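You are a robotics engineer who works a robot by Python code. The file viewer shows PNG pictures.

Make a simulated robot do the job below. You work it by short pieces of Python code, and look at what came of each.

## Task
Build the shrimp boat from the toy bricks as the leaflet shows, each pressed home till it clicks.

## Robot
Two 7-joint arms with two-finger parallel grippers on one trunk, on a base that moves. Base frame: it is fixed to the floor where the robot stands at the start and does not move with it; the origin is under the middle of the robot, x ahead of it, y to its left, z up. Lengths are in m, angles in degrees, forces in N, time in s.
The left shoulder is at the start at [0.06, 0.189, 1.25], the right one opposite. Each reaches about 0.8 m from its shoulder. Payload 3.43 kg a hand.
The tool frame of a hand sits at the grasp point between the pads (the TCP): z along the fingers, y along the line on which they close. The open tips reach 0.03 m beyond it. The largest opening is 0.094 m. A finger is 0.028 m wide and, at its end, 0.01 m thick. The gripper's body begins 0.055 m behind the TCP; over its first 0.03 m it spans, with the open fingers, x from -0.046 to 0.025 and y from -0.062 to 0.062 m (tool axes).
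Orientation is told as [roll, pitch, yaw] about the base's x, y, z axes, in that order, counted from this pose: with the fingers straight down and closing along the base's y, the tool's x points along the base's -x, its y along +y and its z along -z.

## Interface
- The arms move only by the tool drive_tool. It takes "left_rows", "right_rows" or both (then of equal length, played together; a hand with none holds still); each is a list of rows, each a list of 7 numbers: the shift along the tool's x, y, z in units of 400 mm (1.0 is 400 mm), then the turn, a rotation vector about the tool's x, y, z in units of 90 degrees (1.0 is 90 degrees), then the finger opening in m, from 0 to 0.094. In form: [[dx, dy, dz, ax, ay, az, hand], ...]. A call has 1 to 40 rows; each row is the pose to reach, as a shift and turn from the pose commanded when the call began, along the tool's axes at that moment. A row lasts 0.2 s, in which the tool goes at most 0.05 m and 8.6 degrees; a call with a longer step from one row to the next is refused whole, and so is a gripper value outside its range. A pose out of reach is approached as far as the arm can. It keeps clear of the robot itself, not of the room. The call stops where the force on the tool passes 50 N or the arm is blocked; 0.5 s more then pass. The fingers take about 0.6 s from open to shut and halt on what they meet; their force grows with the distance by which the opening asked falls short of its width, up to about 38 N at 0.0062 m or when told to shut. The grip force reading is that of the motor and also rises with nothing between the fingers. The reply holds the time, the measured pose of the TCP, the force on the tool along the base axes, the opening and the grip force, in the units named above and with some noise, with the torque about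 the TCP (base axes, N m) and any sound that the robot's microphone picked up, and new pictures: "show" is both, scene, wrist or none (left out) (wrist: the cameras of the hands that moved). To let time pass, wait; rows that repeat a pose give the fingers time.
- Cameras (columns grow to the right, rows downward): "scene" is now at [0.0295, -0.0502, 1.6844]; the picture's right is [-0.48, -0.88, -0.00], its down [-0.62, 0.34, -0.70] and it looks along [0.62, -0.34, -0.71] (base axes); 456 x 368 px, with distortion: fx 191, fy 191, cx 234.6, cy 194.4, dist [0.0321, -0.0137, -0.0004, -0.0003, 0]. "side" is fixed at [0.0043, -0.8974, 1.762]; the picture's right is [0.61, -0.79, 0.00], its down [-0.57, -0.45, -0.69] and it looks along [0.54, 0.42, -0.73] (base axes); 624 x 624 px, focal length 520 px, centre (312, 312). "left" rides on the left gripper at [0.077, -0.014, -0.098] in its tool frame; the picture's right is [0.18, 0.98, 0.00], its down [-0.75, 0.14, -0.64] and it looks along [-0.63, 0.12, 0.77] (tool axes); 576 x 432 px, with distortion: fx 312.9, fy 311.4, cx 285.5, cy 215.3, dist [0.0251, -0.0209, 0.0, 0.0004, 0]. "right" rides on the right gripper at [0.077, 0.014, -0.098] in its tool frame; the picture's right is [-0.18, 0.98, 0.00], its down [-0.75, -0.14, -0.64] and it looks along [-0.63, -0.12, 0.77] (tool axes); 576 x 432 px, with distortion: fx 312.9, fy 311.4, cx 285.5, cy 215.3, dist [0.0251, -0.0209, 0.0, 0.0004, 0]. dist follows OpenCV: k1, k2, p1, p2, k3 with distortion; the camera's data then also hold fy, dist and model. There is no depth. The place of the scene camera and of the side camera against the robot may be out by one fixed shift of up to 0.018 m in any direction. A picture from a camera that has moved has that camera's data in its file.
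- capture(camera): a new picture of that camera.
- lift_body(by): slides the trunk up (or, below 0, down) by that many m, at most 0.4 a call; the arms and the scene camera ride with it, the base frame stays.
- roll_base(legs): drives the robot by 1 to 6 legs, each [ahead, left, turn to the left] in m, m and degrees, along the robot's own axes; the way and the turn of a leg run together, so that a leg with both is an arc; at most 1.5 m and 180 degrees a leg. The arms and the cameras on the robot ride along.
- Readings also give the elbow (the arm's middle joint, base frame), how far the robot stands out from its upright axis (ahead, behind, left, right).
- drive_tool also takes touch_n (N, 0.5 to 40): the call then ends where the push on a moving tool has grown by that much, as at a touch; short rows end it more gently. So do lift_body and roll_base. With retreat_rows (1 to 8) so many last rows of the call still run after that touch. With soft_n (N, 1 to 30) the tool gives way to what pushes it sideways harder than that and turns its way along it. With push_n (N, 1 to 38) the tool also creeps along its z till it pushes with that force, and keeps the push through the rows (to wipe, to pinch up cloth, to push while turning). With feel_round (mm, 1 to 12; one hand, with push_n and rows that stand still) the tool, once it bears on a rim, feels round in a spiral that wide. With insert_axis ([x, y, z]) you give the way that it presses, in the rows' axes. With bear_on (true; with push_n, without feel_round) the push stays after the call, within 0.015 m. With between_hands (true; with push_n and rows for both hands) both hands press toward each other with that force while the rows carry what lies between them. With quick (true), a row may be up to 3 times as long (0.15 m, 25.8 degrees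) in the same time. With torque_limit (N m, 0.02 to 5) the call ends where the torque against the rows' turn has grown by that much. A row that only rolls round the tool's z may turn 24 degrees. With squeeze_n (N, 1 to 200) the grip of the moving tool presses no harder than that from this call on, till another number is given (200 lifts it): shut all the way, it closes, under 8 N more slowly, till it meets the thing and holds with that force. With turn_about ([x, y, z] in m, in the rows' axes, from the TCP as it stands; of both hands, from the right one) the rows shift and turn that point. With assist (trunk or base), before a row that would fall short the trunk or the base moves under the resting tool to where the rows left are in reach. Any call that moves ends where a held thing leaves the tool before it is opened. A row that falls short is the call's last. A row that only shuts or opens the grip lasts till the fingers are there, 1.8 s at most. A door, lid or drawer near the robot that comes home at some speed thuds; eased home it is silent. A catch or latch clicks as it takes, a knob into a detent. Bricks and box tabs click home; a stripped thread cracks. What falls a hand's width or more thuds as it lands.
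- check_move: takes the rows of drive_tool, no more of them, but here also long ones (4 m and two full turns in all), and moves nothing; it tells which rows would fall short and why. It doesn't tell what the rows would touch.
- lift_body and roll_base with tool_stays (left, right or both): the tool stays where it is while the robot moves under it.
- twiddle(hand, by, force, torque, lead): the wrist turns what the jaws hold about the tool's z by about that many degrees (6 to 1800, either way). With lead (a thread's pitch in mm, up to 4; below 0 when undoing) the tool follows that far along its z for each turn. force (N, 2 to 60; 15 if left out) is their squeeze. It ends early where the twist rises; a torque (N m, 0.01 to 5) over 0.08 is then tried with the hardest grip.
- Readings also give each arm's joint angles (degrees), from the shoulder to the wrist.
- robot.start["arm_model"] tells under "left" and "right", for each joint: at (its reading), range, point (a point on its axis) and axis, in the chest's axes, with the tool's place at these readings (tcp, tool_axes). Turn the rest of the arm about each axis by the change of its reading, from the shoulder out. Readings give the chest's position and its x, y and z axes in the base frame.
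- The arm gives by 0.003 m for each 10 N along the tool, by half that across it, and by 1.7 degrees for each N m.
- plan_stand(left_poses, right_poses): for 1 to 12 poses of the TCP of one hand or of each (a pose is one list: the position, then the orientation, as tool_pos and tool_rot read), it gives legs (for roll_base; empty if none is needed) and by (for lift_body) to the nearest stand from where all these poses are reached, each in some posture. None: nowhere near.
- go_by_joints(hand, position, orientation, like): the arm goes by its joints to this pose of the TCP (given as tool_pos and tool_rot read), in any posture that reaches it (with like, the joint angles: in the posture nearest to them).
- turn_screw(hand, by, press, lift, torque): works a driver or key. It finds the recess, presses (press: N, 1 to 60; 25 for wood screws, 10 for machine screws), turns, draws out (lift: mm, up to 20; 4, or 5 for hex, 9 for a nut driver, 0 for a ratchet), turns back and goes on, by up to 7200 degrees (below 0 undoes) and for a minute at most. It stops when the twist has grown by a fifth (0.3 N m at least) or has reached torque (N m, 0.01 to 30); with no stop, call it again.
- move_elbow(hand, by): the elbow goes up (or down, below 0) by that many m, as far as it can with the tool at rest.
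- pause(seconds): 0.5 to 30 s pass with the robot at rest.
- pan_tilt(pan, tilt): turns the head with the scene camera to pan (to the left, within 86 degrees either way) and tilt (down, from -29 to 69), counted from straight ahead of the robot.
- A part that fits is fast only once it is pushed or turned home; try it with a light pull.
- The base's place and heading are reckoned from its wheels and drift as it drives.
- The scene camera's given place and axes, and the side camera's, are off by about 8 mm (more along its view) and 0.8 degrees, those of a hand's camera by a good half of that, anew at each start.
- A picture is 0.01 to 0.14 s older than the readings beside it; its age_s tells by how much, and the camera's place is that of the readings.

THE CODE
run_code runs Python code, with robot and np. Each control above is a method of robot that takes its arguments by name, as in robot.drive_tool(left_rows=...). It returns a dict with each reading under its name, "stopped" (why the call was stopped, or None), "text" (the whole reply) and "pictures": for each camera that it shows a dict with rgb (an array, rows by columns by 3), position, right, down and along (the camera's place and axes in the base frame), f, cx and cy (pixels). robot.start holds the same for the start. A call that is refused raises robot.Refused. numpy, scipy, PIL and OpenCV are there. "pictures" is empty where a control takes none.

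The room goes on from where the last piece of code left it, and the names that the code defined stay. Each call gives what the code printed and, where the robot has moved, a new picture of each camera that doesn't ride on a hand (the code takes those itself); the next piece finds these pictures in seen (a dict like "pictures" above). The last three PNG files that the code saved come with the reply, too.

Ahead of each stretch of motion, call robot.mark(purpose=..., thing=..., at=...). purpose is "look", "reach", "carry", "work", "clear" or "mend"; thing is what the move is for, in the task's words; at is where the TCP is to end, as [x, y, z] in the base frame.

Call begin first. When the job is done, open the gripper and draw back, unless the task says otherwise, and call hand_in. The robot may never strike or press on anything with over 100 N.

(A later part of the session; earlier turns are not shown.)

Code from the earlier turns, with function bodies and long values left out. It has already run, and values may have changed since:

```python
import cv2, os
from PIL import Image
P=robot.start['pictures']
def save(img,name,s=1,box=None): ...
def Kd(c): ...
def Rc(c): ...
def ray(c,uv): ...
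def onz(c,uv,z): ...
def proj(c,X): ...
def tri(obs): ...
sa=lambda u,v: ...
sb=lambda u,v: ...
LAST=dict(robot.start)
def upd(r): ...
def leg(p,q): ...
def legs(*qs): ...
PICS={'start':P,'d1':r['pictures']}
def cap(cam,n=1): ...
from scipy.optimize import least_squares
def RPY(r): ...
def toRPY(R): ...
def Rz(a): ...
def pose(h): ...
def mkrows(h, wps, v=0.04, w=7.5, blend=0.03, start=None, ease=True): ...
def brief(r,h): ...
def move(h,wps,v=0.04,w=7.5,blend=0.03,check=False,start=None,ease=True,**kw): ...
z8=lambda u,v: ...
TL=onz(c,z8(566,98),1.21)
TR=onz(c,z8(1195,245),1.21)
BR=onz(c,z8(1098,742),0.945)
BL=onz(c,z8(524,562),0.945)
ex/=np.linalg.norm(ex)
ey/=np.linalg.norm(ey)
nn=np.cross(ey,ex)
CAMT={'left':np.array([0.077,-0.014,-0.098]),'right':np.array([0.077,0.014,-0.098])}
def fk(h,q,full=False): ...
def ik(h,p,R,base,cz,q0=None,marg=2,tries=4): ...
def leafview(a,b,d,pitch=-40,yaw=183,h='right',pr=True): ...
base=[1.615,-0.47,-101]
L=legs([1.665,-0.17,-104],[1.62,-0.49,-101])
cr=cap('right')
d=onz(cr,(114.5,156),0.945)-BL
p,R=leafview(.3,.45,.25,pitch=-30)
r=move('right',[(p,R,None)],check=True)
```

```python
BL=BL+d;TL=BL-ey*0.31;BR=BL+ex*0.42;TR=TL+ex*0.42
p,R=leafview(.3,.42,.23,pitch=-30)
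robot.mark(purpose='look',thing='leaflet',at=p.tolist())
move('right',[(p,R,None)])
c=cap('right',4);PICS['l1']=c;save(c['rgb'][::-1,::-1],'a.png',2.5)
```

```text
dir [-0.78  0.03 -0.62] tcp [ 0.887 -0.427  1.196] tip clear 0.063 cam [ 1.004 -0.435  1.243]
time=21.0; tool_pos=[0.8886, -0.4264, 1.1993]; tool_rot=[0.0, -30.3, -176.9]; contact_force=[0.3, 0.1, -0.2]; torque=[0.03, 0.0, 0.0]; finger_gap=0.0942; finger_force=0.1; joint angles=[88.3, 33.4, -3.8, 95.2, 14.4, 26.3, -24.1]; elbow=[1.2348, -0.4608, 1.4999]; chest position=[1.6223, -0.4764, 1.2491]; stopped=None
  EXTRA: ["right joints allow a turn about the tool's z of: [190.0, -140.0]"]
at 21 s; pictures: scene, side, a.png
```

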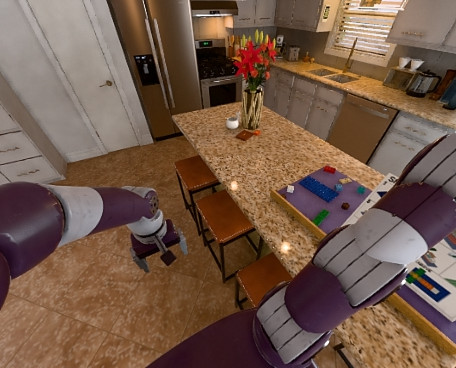

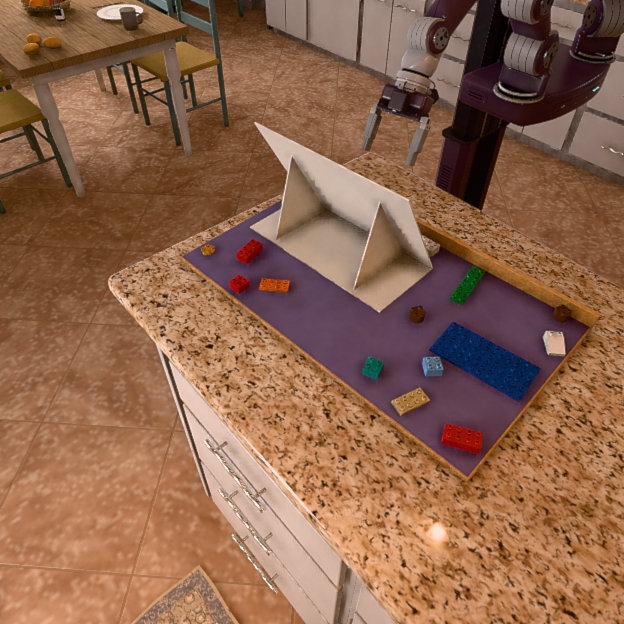

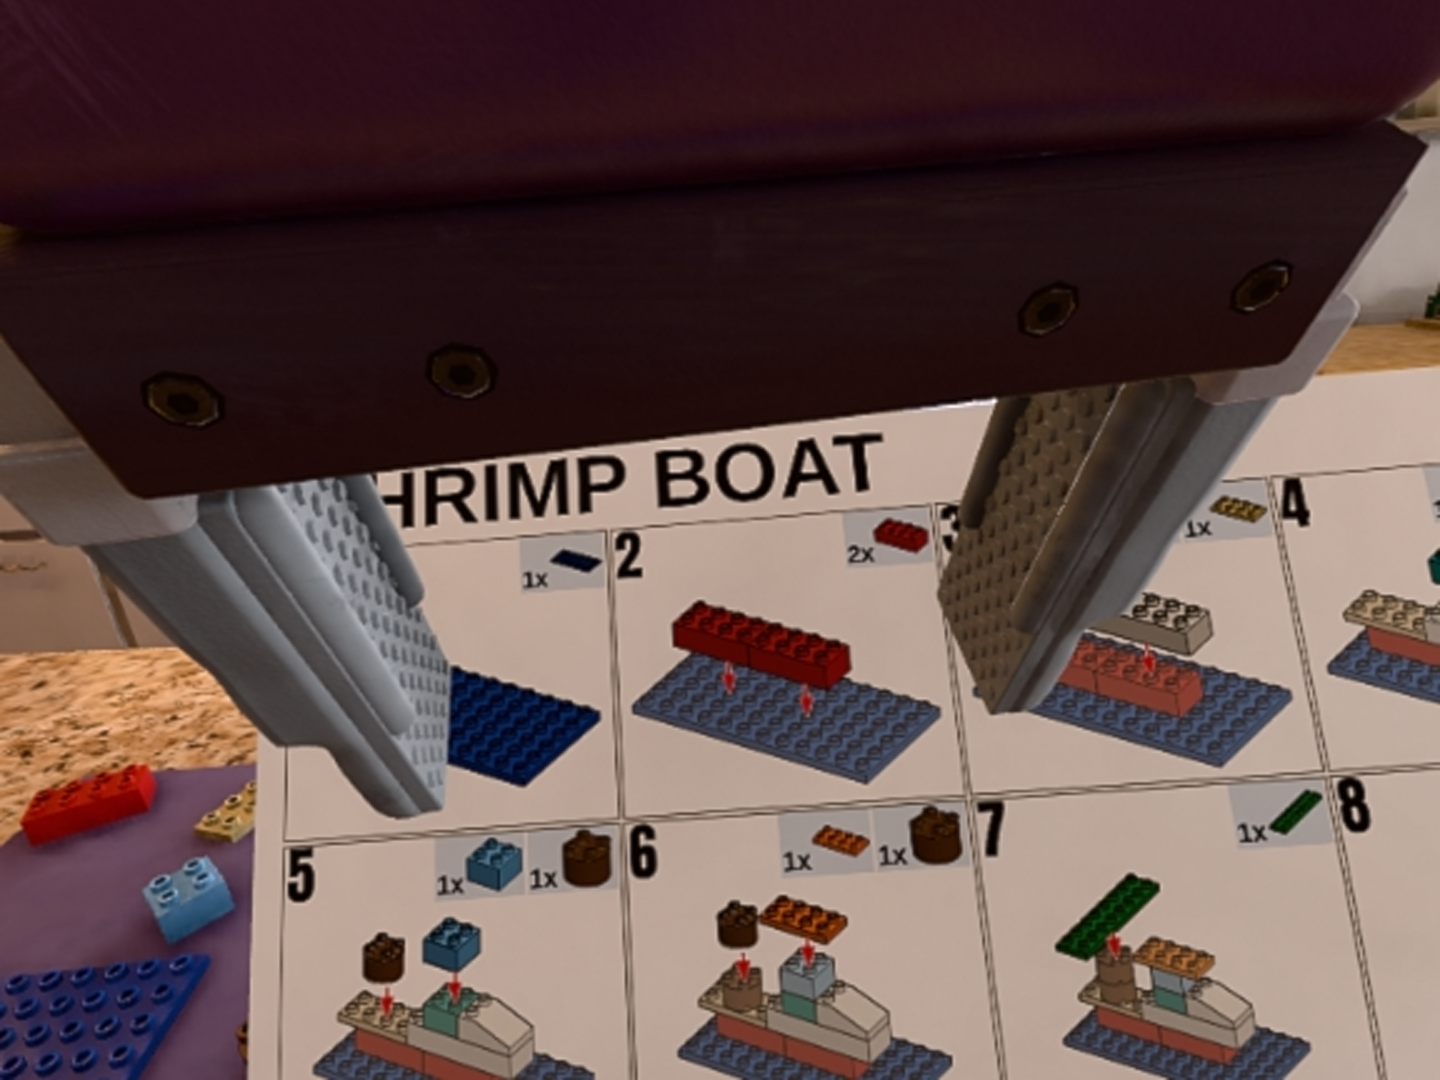

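```python
p,R=leafview(.69,.40,.24,pitch=-28)
robot.mark(purpose='look',thing='leaflet',at=p.tolist())
move('right',[(p,R,None)])
c=cap('right',4);PICS['l2']=c;save(c['rgb'][::-1,::-1][150:],'a.png',2.7)
p,R=leafview(.55,.78,.25,pitch=-18,yaw=181)
r=move('right',[(p,R,None)],check=True)
if 'short' not in r['text']:
    robot.mark(purpose='look',thing='leaflet',at=p.tolist())
    move('right',[(p,R,None)])
    c=cap('right',4);PICS['l3']=c;save(c['rgb'][::-1,::-1][150:],'b.png',2.7)
```

```text
dir [-0.76  0.03 -0.65] tcp [ 0.907 -0.264  1.21 ] tip clear 0.071 cam [ 1.022 -0.272  1.26 ]
time=23.4; tool_pos=[0.91, -0.2626, 1.2078]; tool_rot=[0.1, -27.9, -177.0]; contact_force=[0.2, -0.4, 0.6]; torque=[0.02, -0.02, 0.03]; finger_gap=0.0942; finger_force=0.1; joint angles=[108.1, 40.9, -5.7, 80.7, 22.1, 42.2, -46.2]; elbow=[1.2324, -0.3866, 1.4798]; chest position=[1.6221, -0.4759, 1.2491]; stopped=None
  EXTRA: ["right joints allow a turn about the tool's z of: [210.0, -120.0]"]
dir [-0.63  0.06 -0.77] tcp [ 0.948 -0.333  1.127] tip clear 0.072 cam [ 1.051 -0.345  1.196]
4 every row is in reach
time=24.7; tool_pos=[0.9465, -0.3343, 1.1292]; tool_rot=[-0.3, -18.0, -179.1]; contact_force=[-0.7, 0.3, -0.2]; torque=[-0.04, 0.0, 0.03]; finger_gap=0.0942; finger_force=0.0; joint angles=[99.9, 37.0, 0.9, 94.1, 12.5, 31.6, -31.9]; elbow=[1.2204, -0.417, 1.4791]; chest position=[1.622, -0.4761, 1.2491]; stopped=None
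  EXTRA: ["right joints allow a turn about the tool's z of: [200.0, -140.0]"]
at 25 s; pictures: scene, side, a.png, b.png
```

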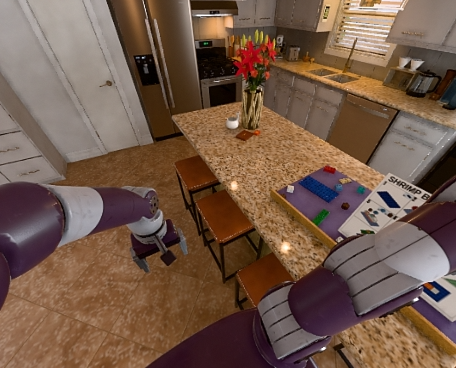

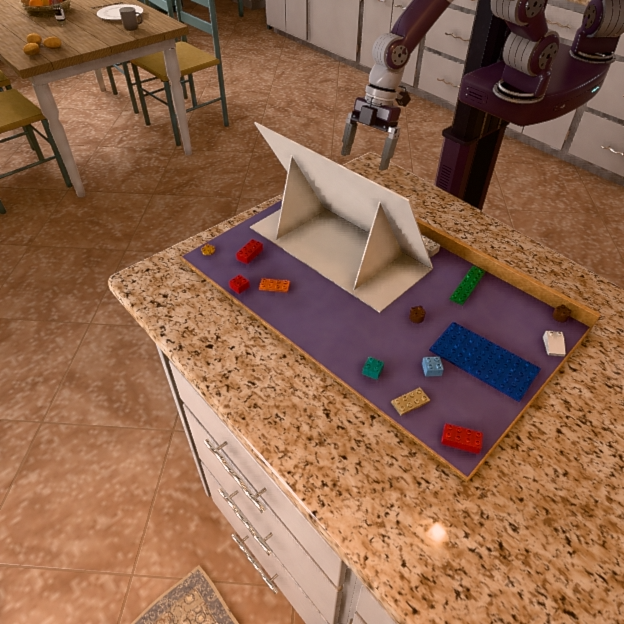

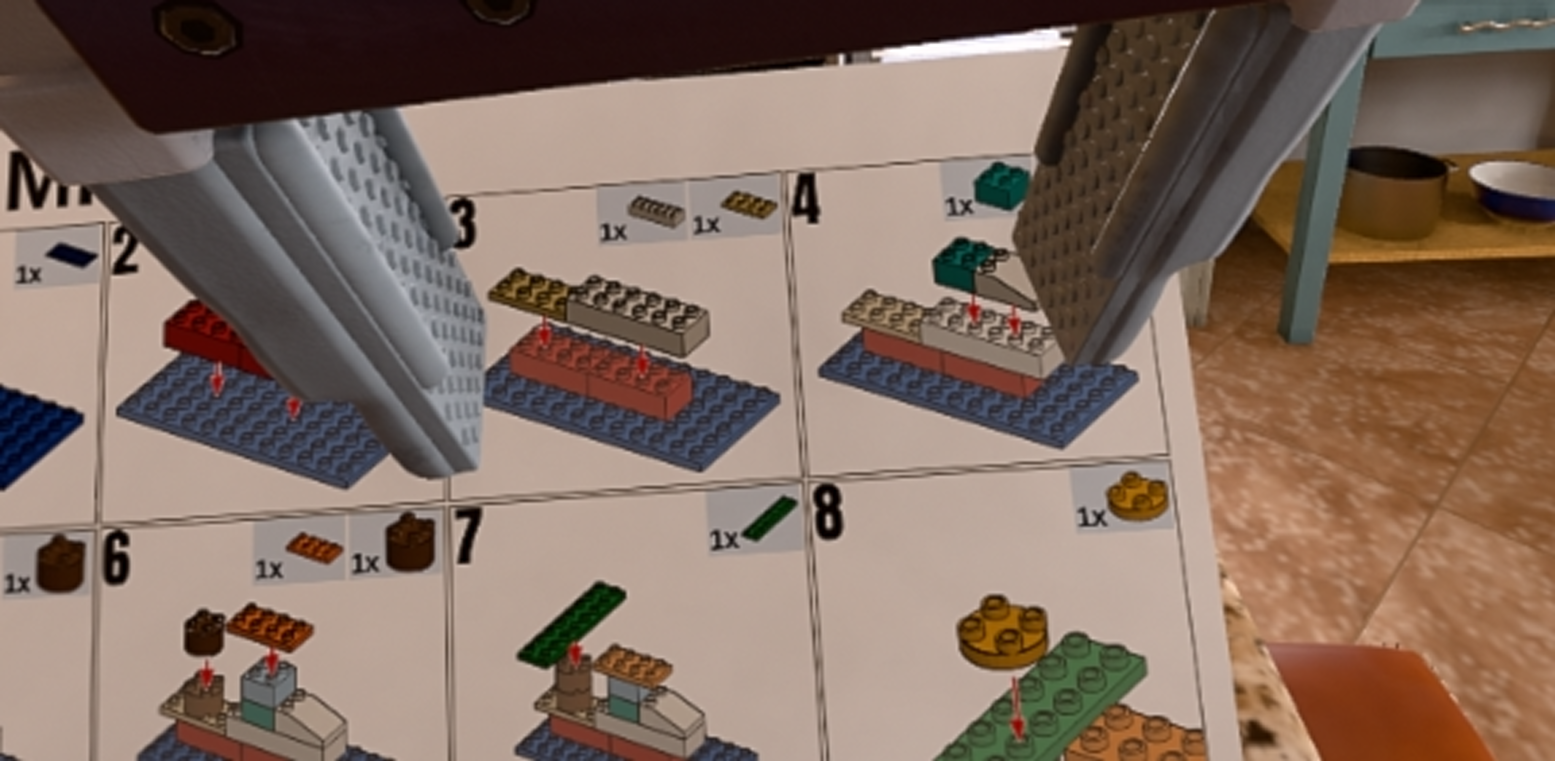

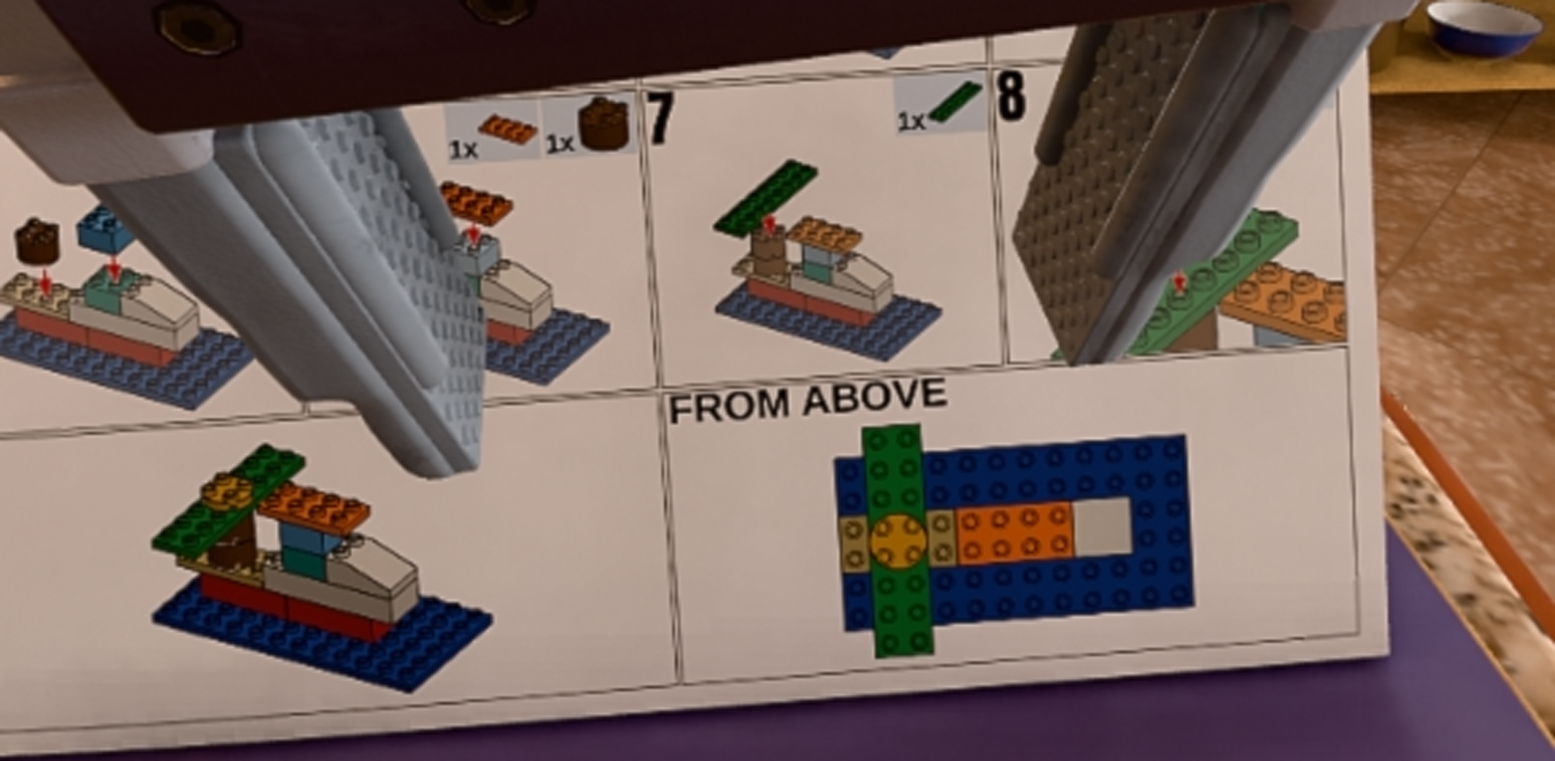

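```python
def rect(c,a0,a1,b0,b1,res=0.00015):
    xs=np.arange(a0,a1,res);ys=np.arange(b0,b1,res)
    X=TL+xs[None,:,None]*ex+ys[:,None,None]*ey
    uv=proj(c,X.reshape(-1,3)).reshape(len(ys),len(xs),2).astype(np.float32)
    return cv2.remap(c['rgb'],uv[...,0],uv[...,1],cv2.INTER_CUBIC)
A=rect(PICS['l2'],0.2,0.42,0.03,0.14);Image.fromarray(A).save('a.png')
B=rect(PICS['l1'],0.0,0.22,0.11,0.22);Image.fromarray(B).save('b.png')
Cc=rect(PICS['l3'],0.04,0.18,0.20,0.31,0.0001);Image.fromarray(Cc).save('c.png')
```

```text
at 25 s; pictures: a.png, b.png, c.png
```

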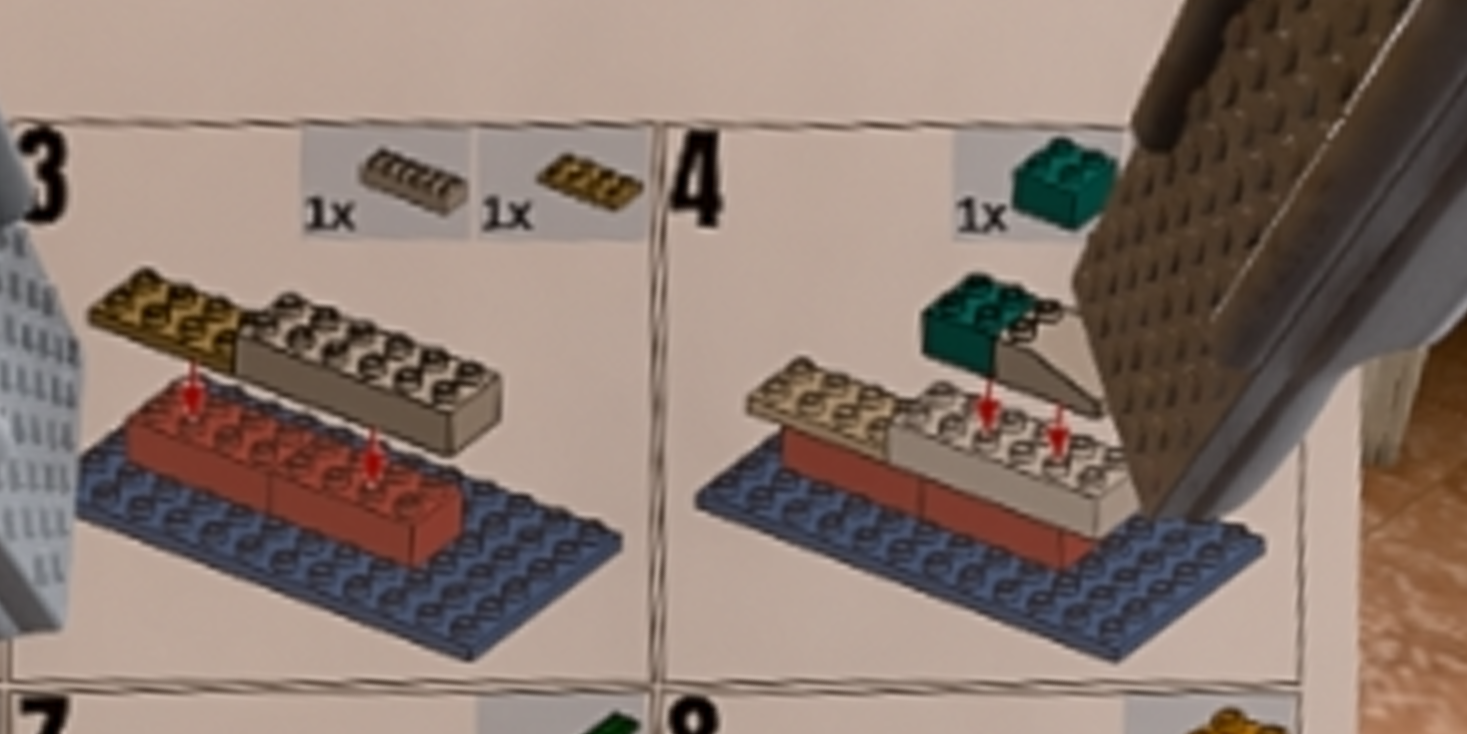

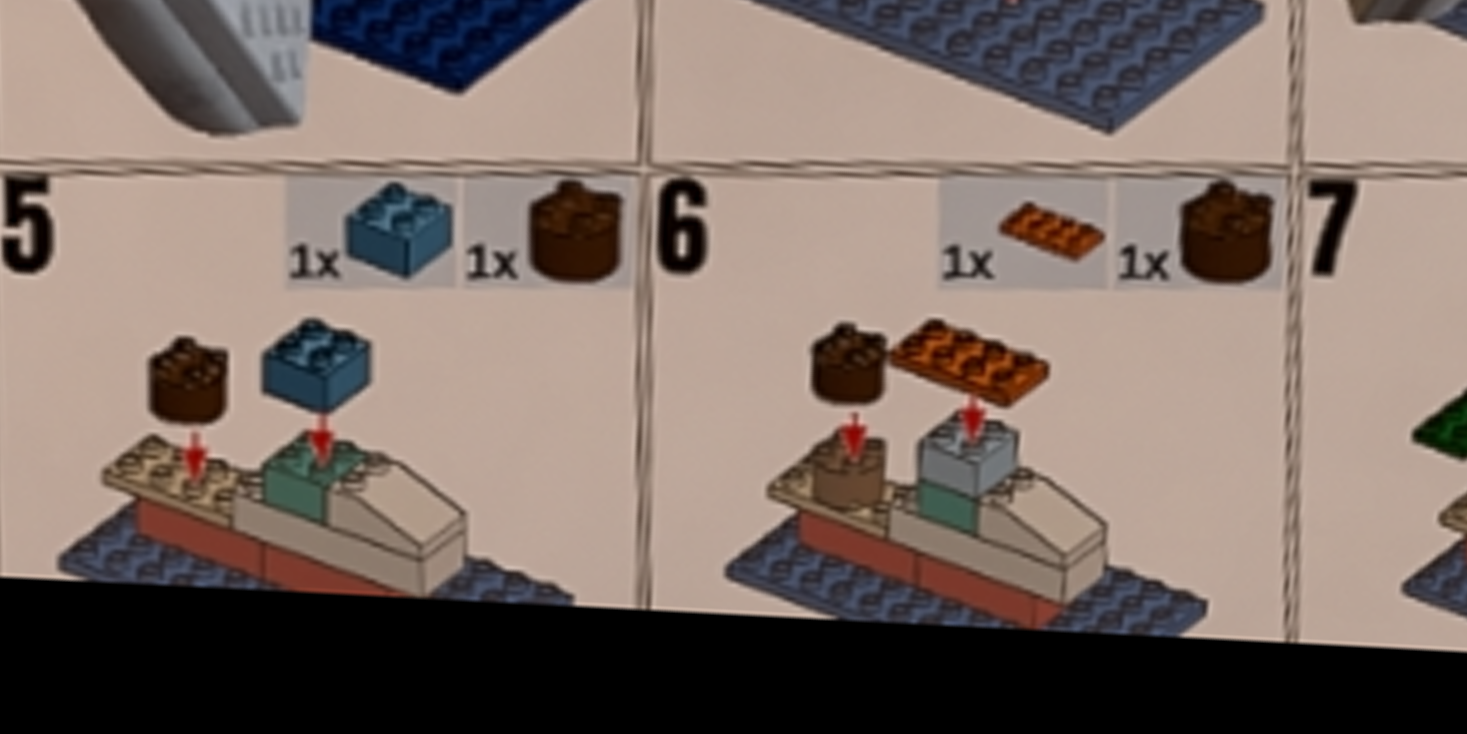

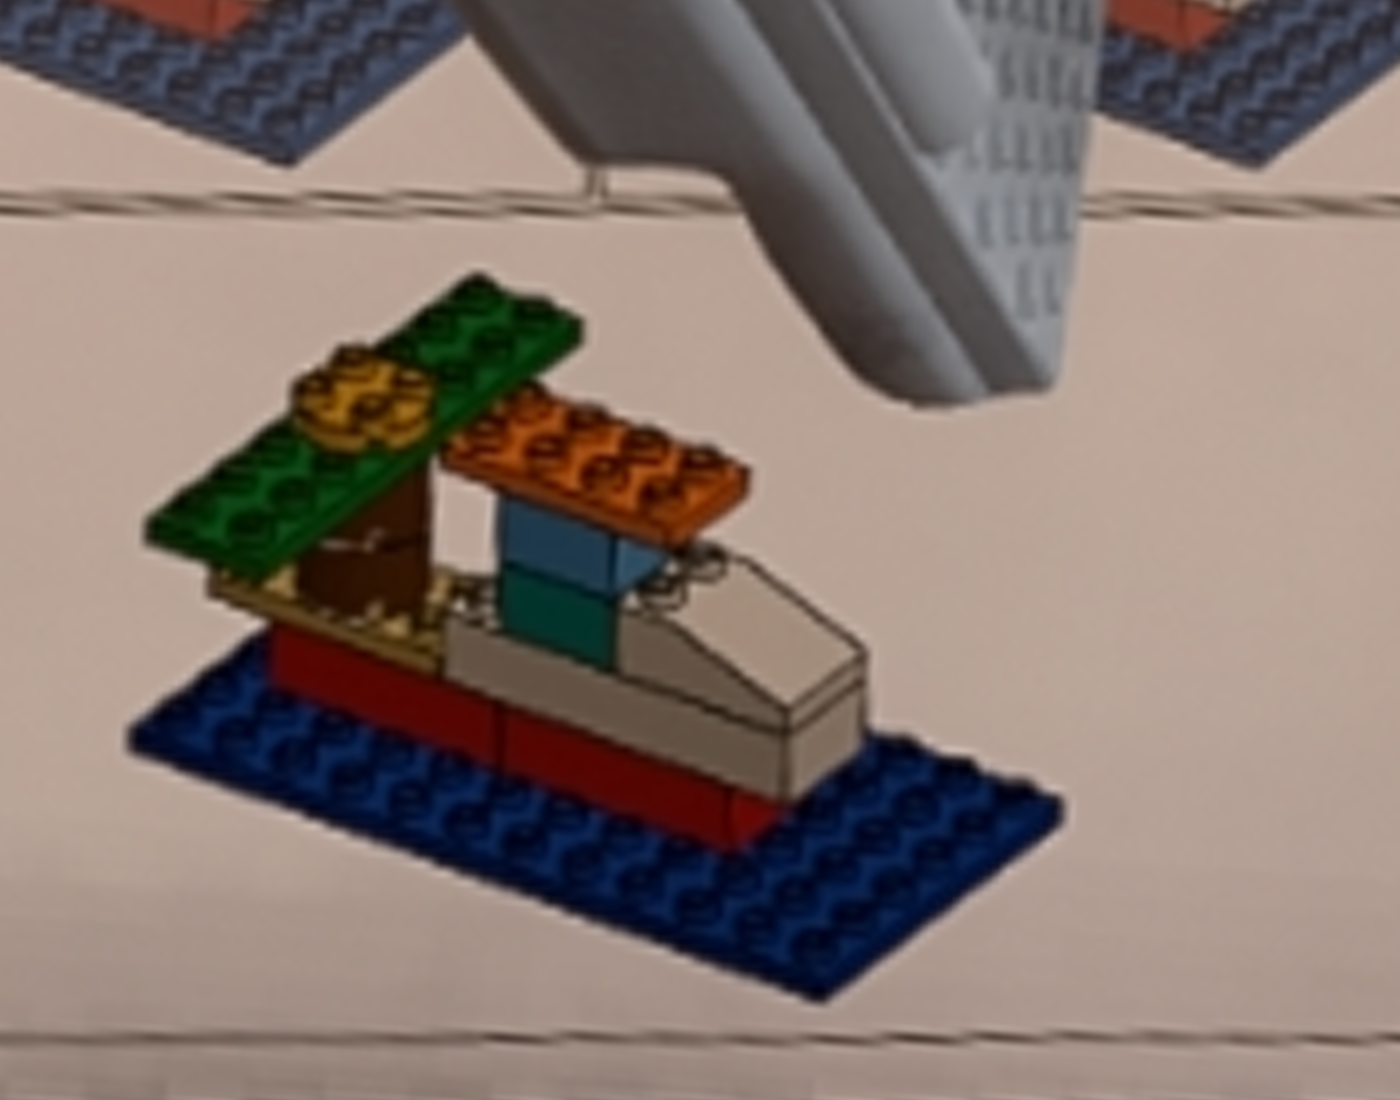

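```python
l1=PICS['l1'];f25=lambda u,v:(575-((u+.5)/2.5-.5),431-((v+.5)/2.5-.5))
print('lightblue',tri([(cr,(53,269)),(l1,f25(182,884))]))
def ortho(c,x0,x1,y0,y1,z,res,grid=0.05,lab=True):
    xs=np.arange(x1,x0,-res);ys=np.arange(y1,y0,-res)
    X=np.stack(np.broadcast_arrays(xs[:,None],ys[None,:],z),-1).astype(float)
    uv=proj(c,X.reshape(-1,3)).reshape(len(xs),len(ys),2).astype(np.float32)
    im=cv2.remap(c['rgb'],uv[...,0],uv[...,1],cv2.INTER_CUBIC)
    if grid:
        ov=im.copy()
        for x in np.arange(np.ceil(x0/grid),x1/grid)*grid:
            r=int(round((x1-x)/res));cv2.line(ov,(0,r),(im.shape[1],r),(255,255,255),1);cv2.putText(im,f'{x:.2f}',(2,r-2),0,.45,(0,255,255),1);cv2.putText(ov,f'{x:.2f}',(2,r-2),0,.45,(0,255,255),1)
        for y in np.arange(np.ceil(y0/grid),y1/grid)*grid:
            q=int(round((y1-y)/res));cv2.line(ov,(q,0),(q,im.shape[0]),(255,255,255),1);cv2.putText(im,f'{y:.2f}',(q+2,12),0,.45,(0,255,255),1);cv2.putText(ov,f'{y:.2f}',(q+2,12),0,.45,(0,255,255),1)
        im=(im*.7+ov*.3).astype(np.uint8)
    return im
S2=cap('side',4)
Image.fromarray(ortho(S2,0.15,1.3,-1.05,0.1,0.94,0.001)).save('a.png')
save(cr['rgb'],'b.png',6,(20,0,220,170))
```

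```text
lightblue (array([ 0.67912173, -0.68770674,  0.97685248]), [0.002480848674736666, 0.0024808486747367204])
at 25 s; pictures: a.png, b.png
```

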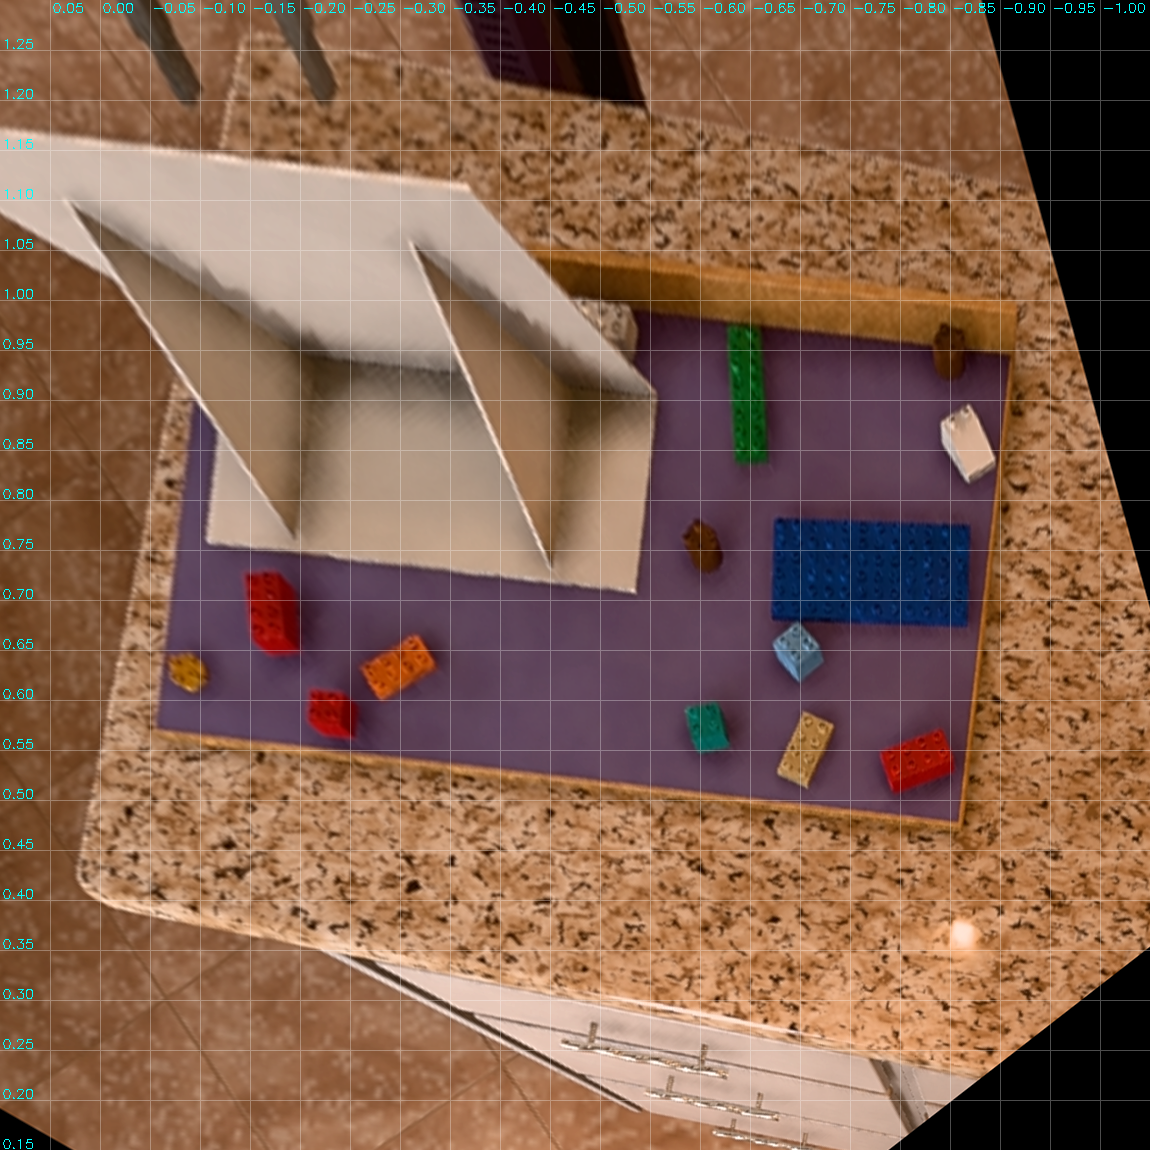

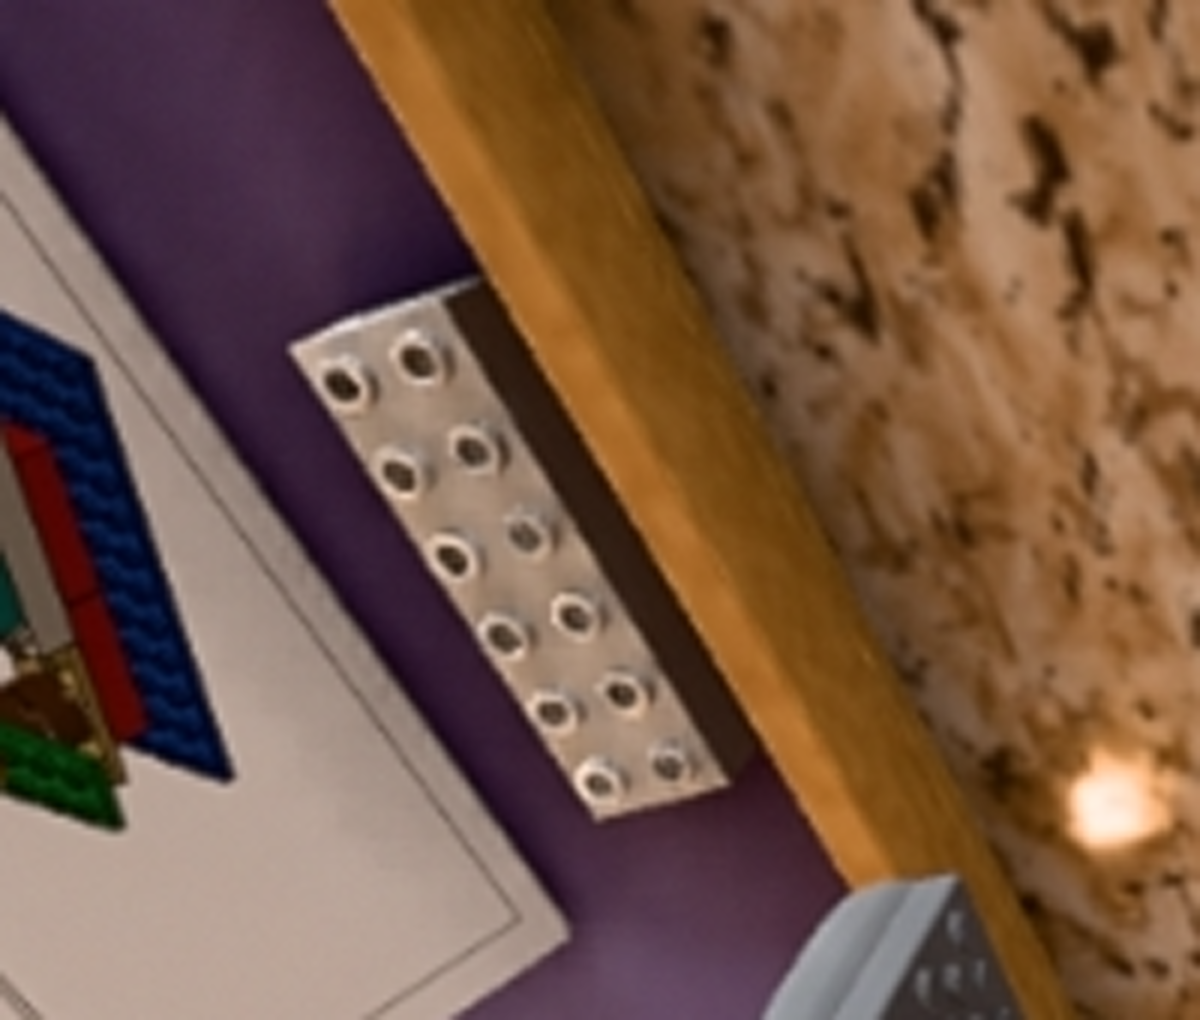

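```python
PIT=0.016;HB=0.0192;HP=0.0064;HS=0.0036
def unz(box,s): return lambda u,v:(box[0]+(u+.5)/s-.5,box[1]+(v+.5)/s-.5)
def fitpts(c,M,uv,x0,fixz=None):
    M=np.array(M,float);uv=np.array(uv,float)
    def f(x):
        z=x[2] if fixz is None else fixz
        return (proj(c,M@Rz(x[3]).T+[x[0],x[1],z])-uv).ravel()
    s=least_squares(f,x0,x_scale=[.001,.001,.001,1]);x=s.x.copy()
    if fixz is not None:x[2]=fixz
    return x,np.sqrt(np.mean(s.fun**2))
U=unz((20,0),6)
uv=[U(*q) for q in [(341,383),(398,475),(451,558),(503,637),(552,712),(597,783),(416,358),(473,450),(526,535),(574,617),(621,693),(668,765)]]
M=[[(2.5-i)*PIT,PIT/2,HB+HS] for i in range(6)]+[[(2.5-i)*PIT,-PIT/2,HB+HS] for i in range(6)]
print(fitpts(cr,M,uv,[0.95,-0.5,0.94,85]))
uv2=[U(*q) for q in [(288,348),(440,298),(596,822),(730,785)]]
M2=[[.048,.016,HB],[.048,-.016,HB],[-.048,.016,HB],[-.048,-.016,HB]]
print(fitpts(cr,M2,uv2,[0.95,-0.5,0.94,85]))
c=PICS['l3'];p,R=pose('right')
print('cam in tool',R.T@(c['position']-p),(R.T@Rc(c)).round(4))
im=cv2.resize(c['rgb'][80:300,100:500],None,fx=4,fy=4,interpolation=cv2.INTER_CUBIC)
for x in(-.014,.014):
  for y in(-.047,.047,-.057,.057):
    for z in (0.03,0.0):
      u,v=proj(c,p+R@[x,y,z])[0];cv2.circle(im,(int((u-100+.5)*4),int((v-80+.5)*4)),3,(0,255,0) if abs(y)<.05 else (255,0,0),-1)
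Image.fromarray(im).save('a.png')
save(S2['rgb'],'b.png',8,(320,50,440,180))
save(P['side']['rgb'],'c.png',6,(0,270,150,430))
```

```text
(array([ 0.95131195, -0.4958925 ,  0.92979602, 82.7459591 ]), np.float64(0.15240792700185288))
(array([ 0.95092686, -0.49649665,  0.92889065, 82.70872018]), np.float64(0.07821926063863249))
cam in tool [ 0.07899223  0.01324497 -0.09576418] [[-1.829e-01 -7.530e-01 -6.320e-01]
 [ 9.831e-01 -1.404e-01 -1.170e-01]
 [-5.000e-04 -6.428e-01  7.661e-01]]
at 25 s; pictures: a.png, b.png, c.png
```

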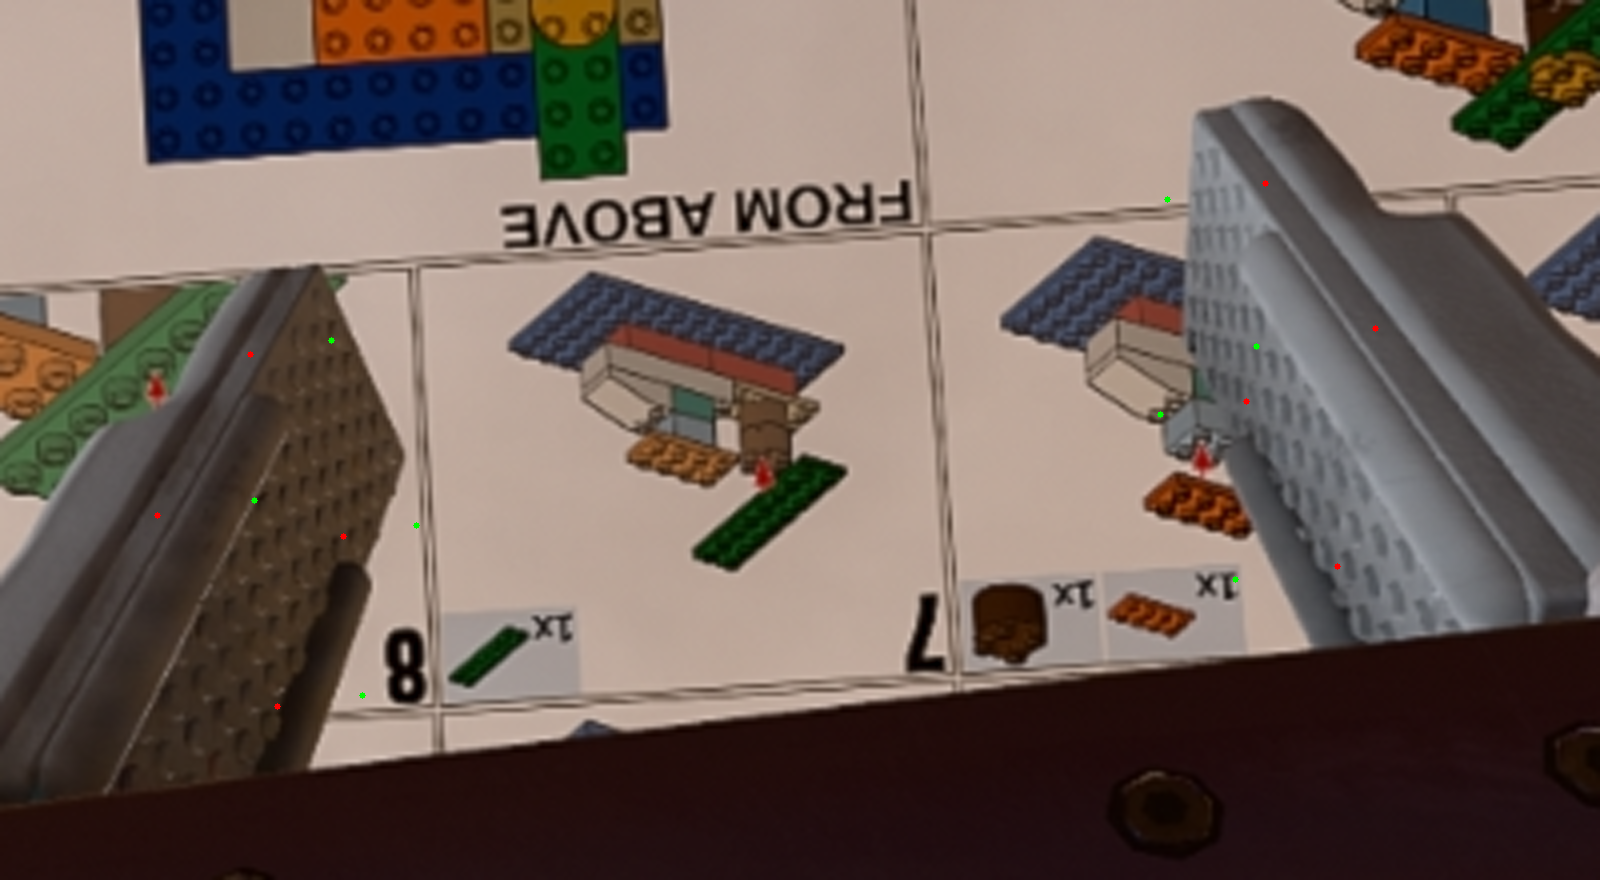

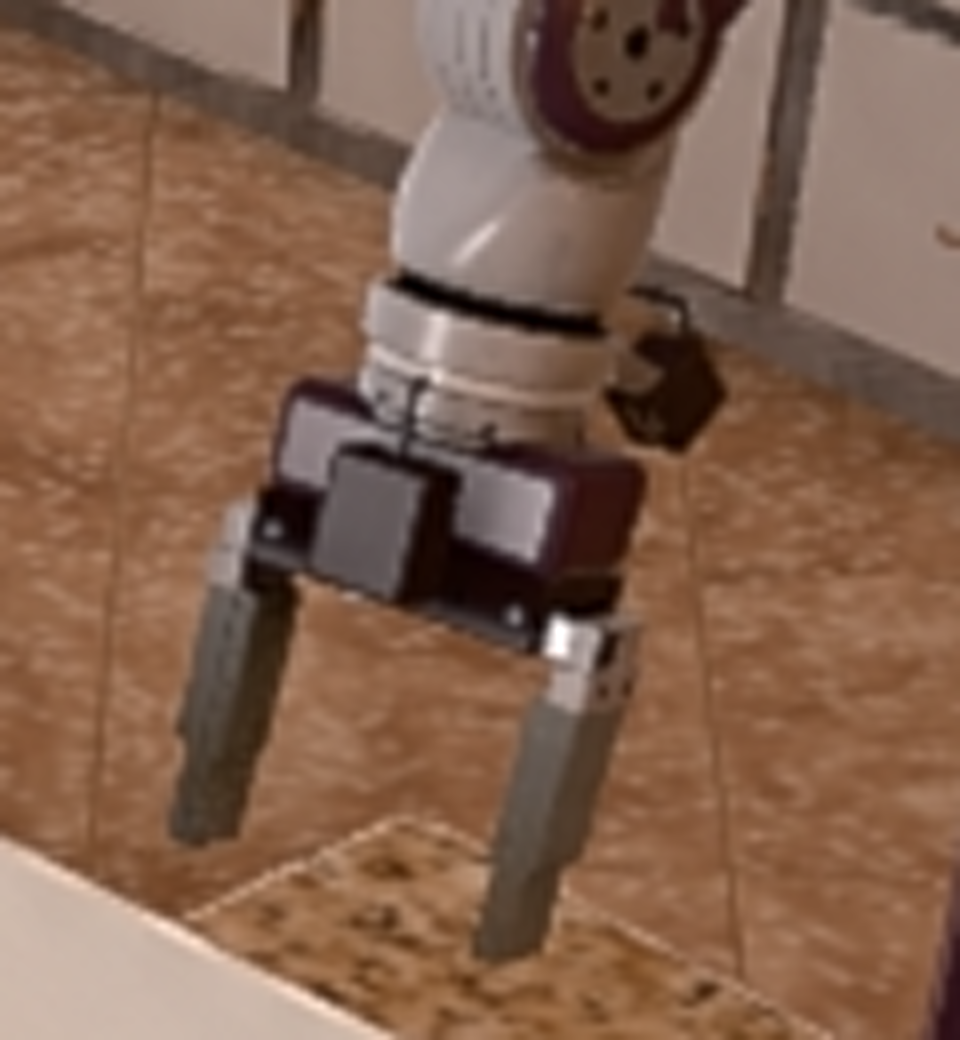

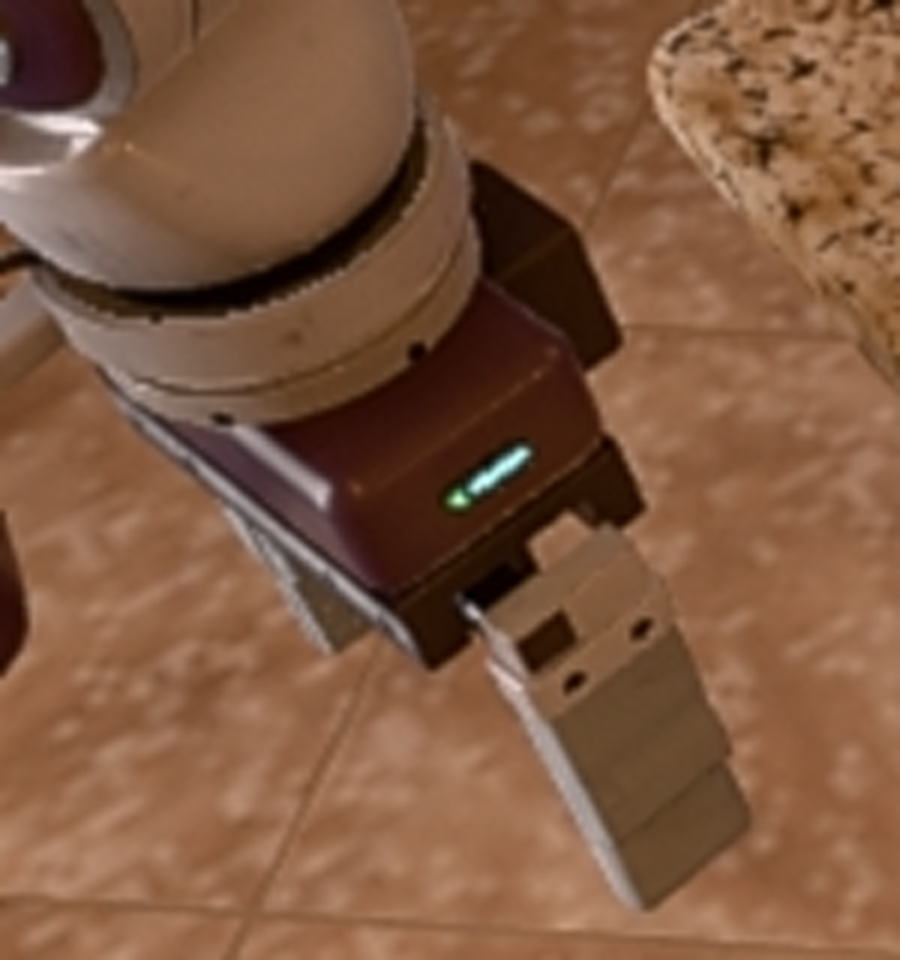

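```python
for i in range(4):
    r=robot.capture(camera='right');c=r['pictures']['right'];print(c['position'],c['along'],c['right'],list(r.keys()) if i==0 else '')
print(LAST['right_tool_pos'],LAST['right_tool_rot'])
save(PICS['l3']['rgb'],'a.png',10,(100,125,230,235))
save(PICS['l3']['rgb'],'b.png',10,(370,90,500,200))
save(cr['rgb'],'c.png',2.8,(0,190,576,400))
```

```text
[ 1.0514 -0.3464  1.1958] [-0.8394  0.1078 -0.5327] [-0.1599 -0.9857  0.0521] ['stopped', 'text', 'taken', 'pictures']
[ 1.0514 -0.3464  1.1958] [-0.8394  0.1078 -0.5327] [-0.1599 -0.9857  0.0521] 
[ 1.0514 -0.3464  1.1958] [-0.8394  0.1078 -0.5327] [-0.1599 -0.9857  0.0521] 
[ 1.0514 -0.3464  1.1958] [-0.8394  0.1078 -0.5327] [-0.1599 -0.9857  0.0521] 
[0.9465, -0.3343, 1.1292] [-0.3, -18.0, -179.1]
at 25 s; pictures: a.png, b.png, c.png
```

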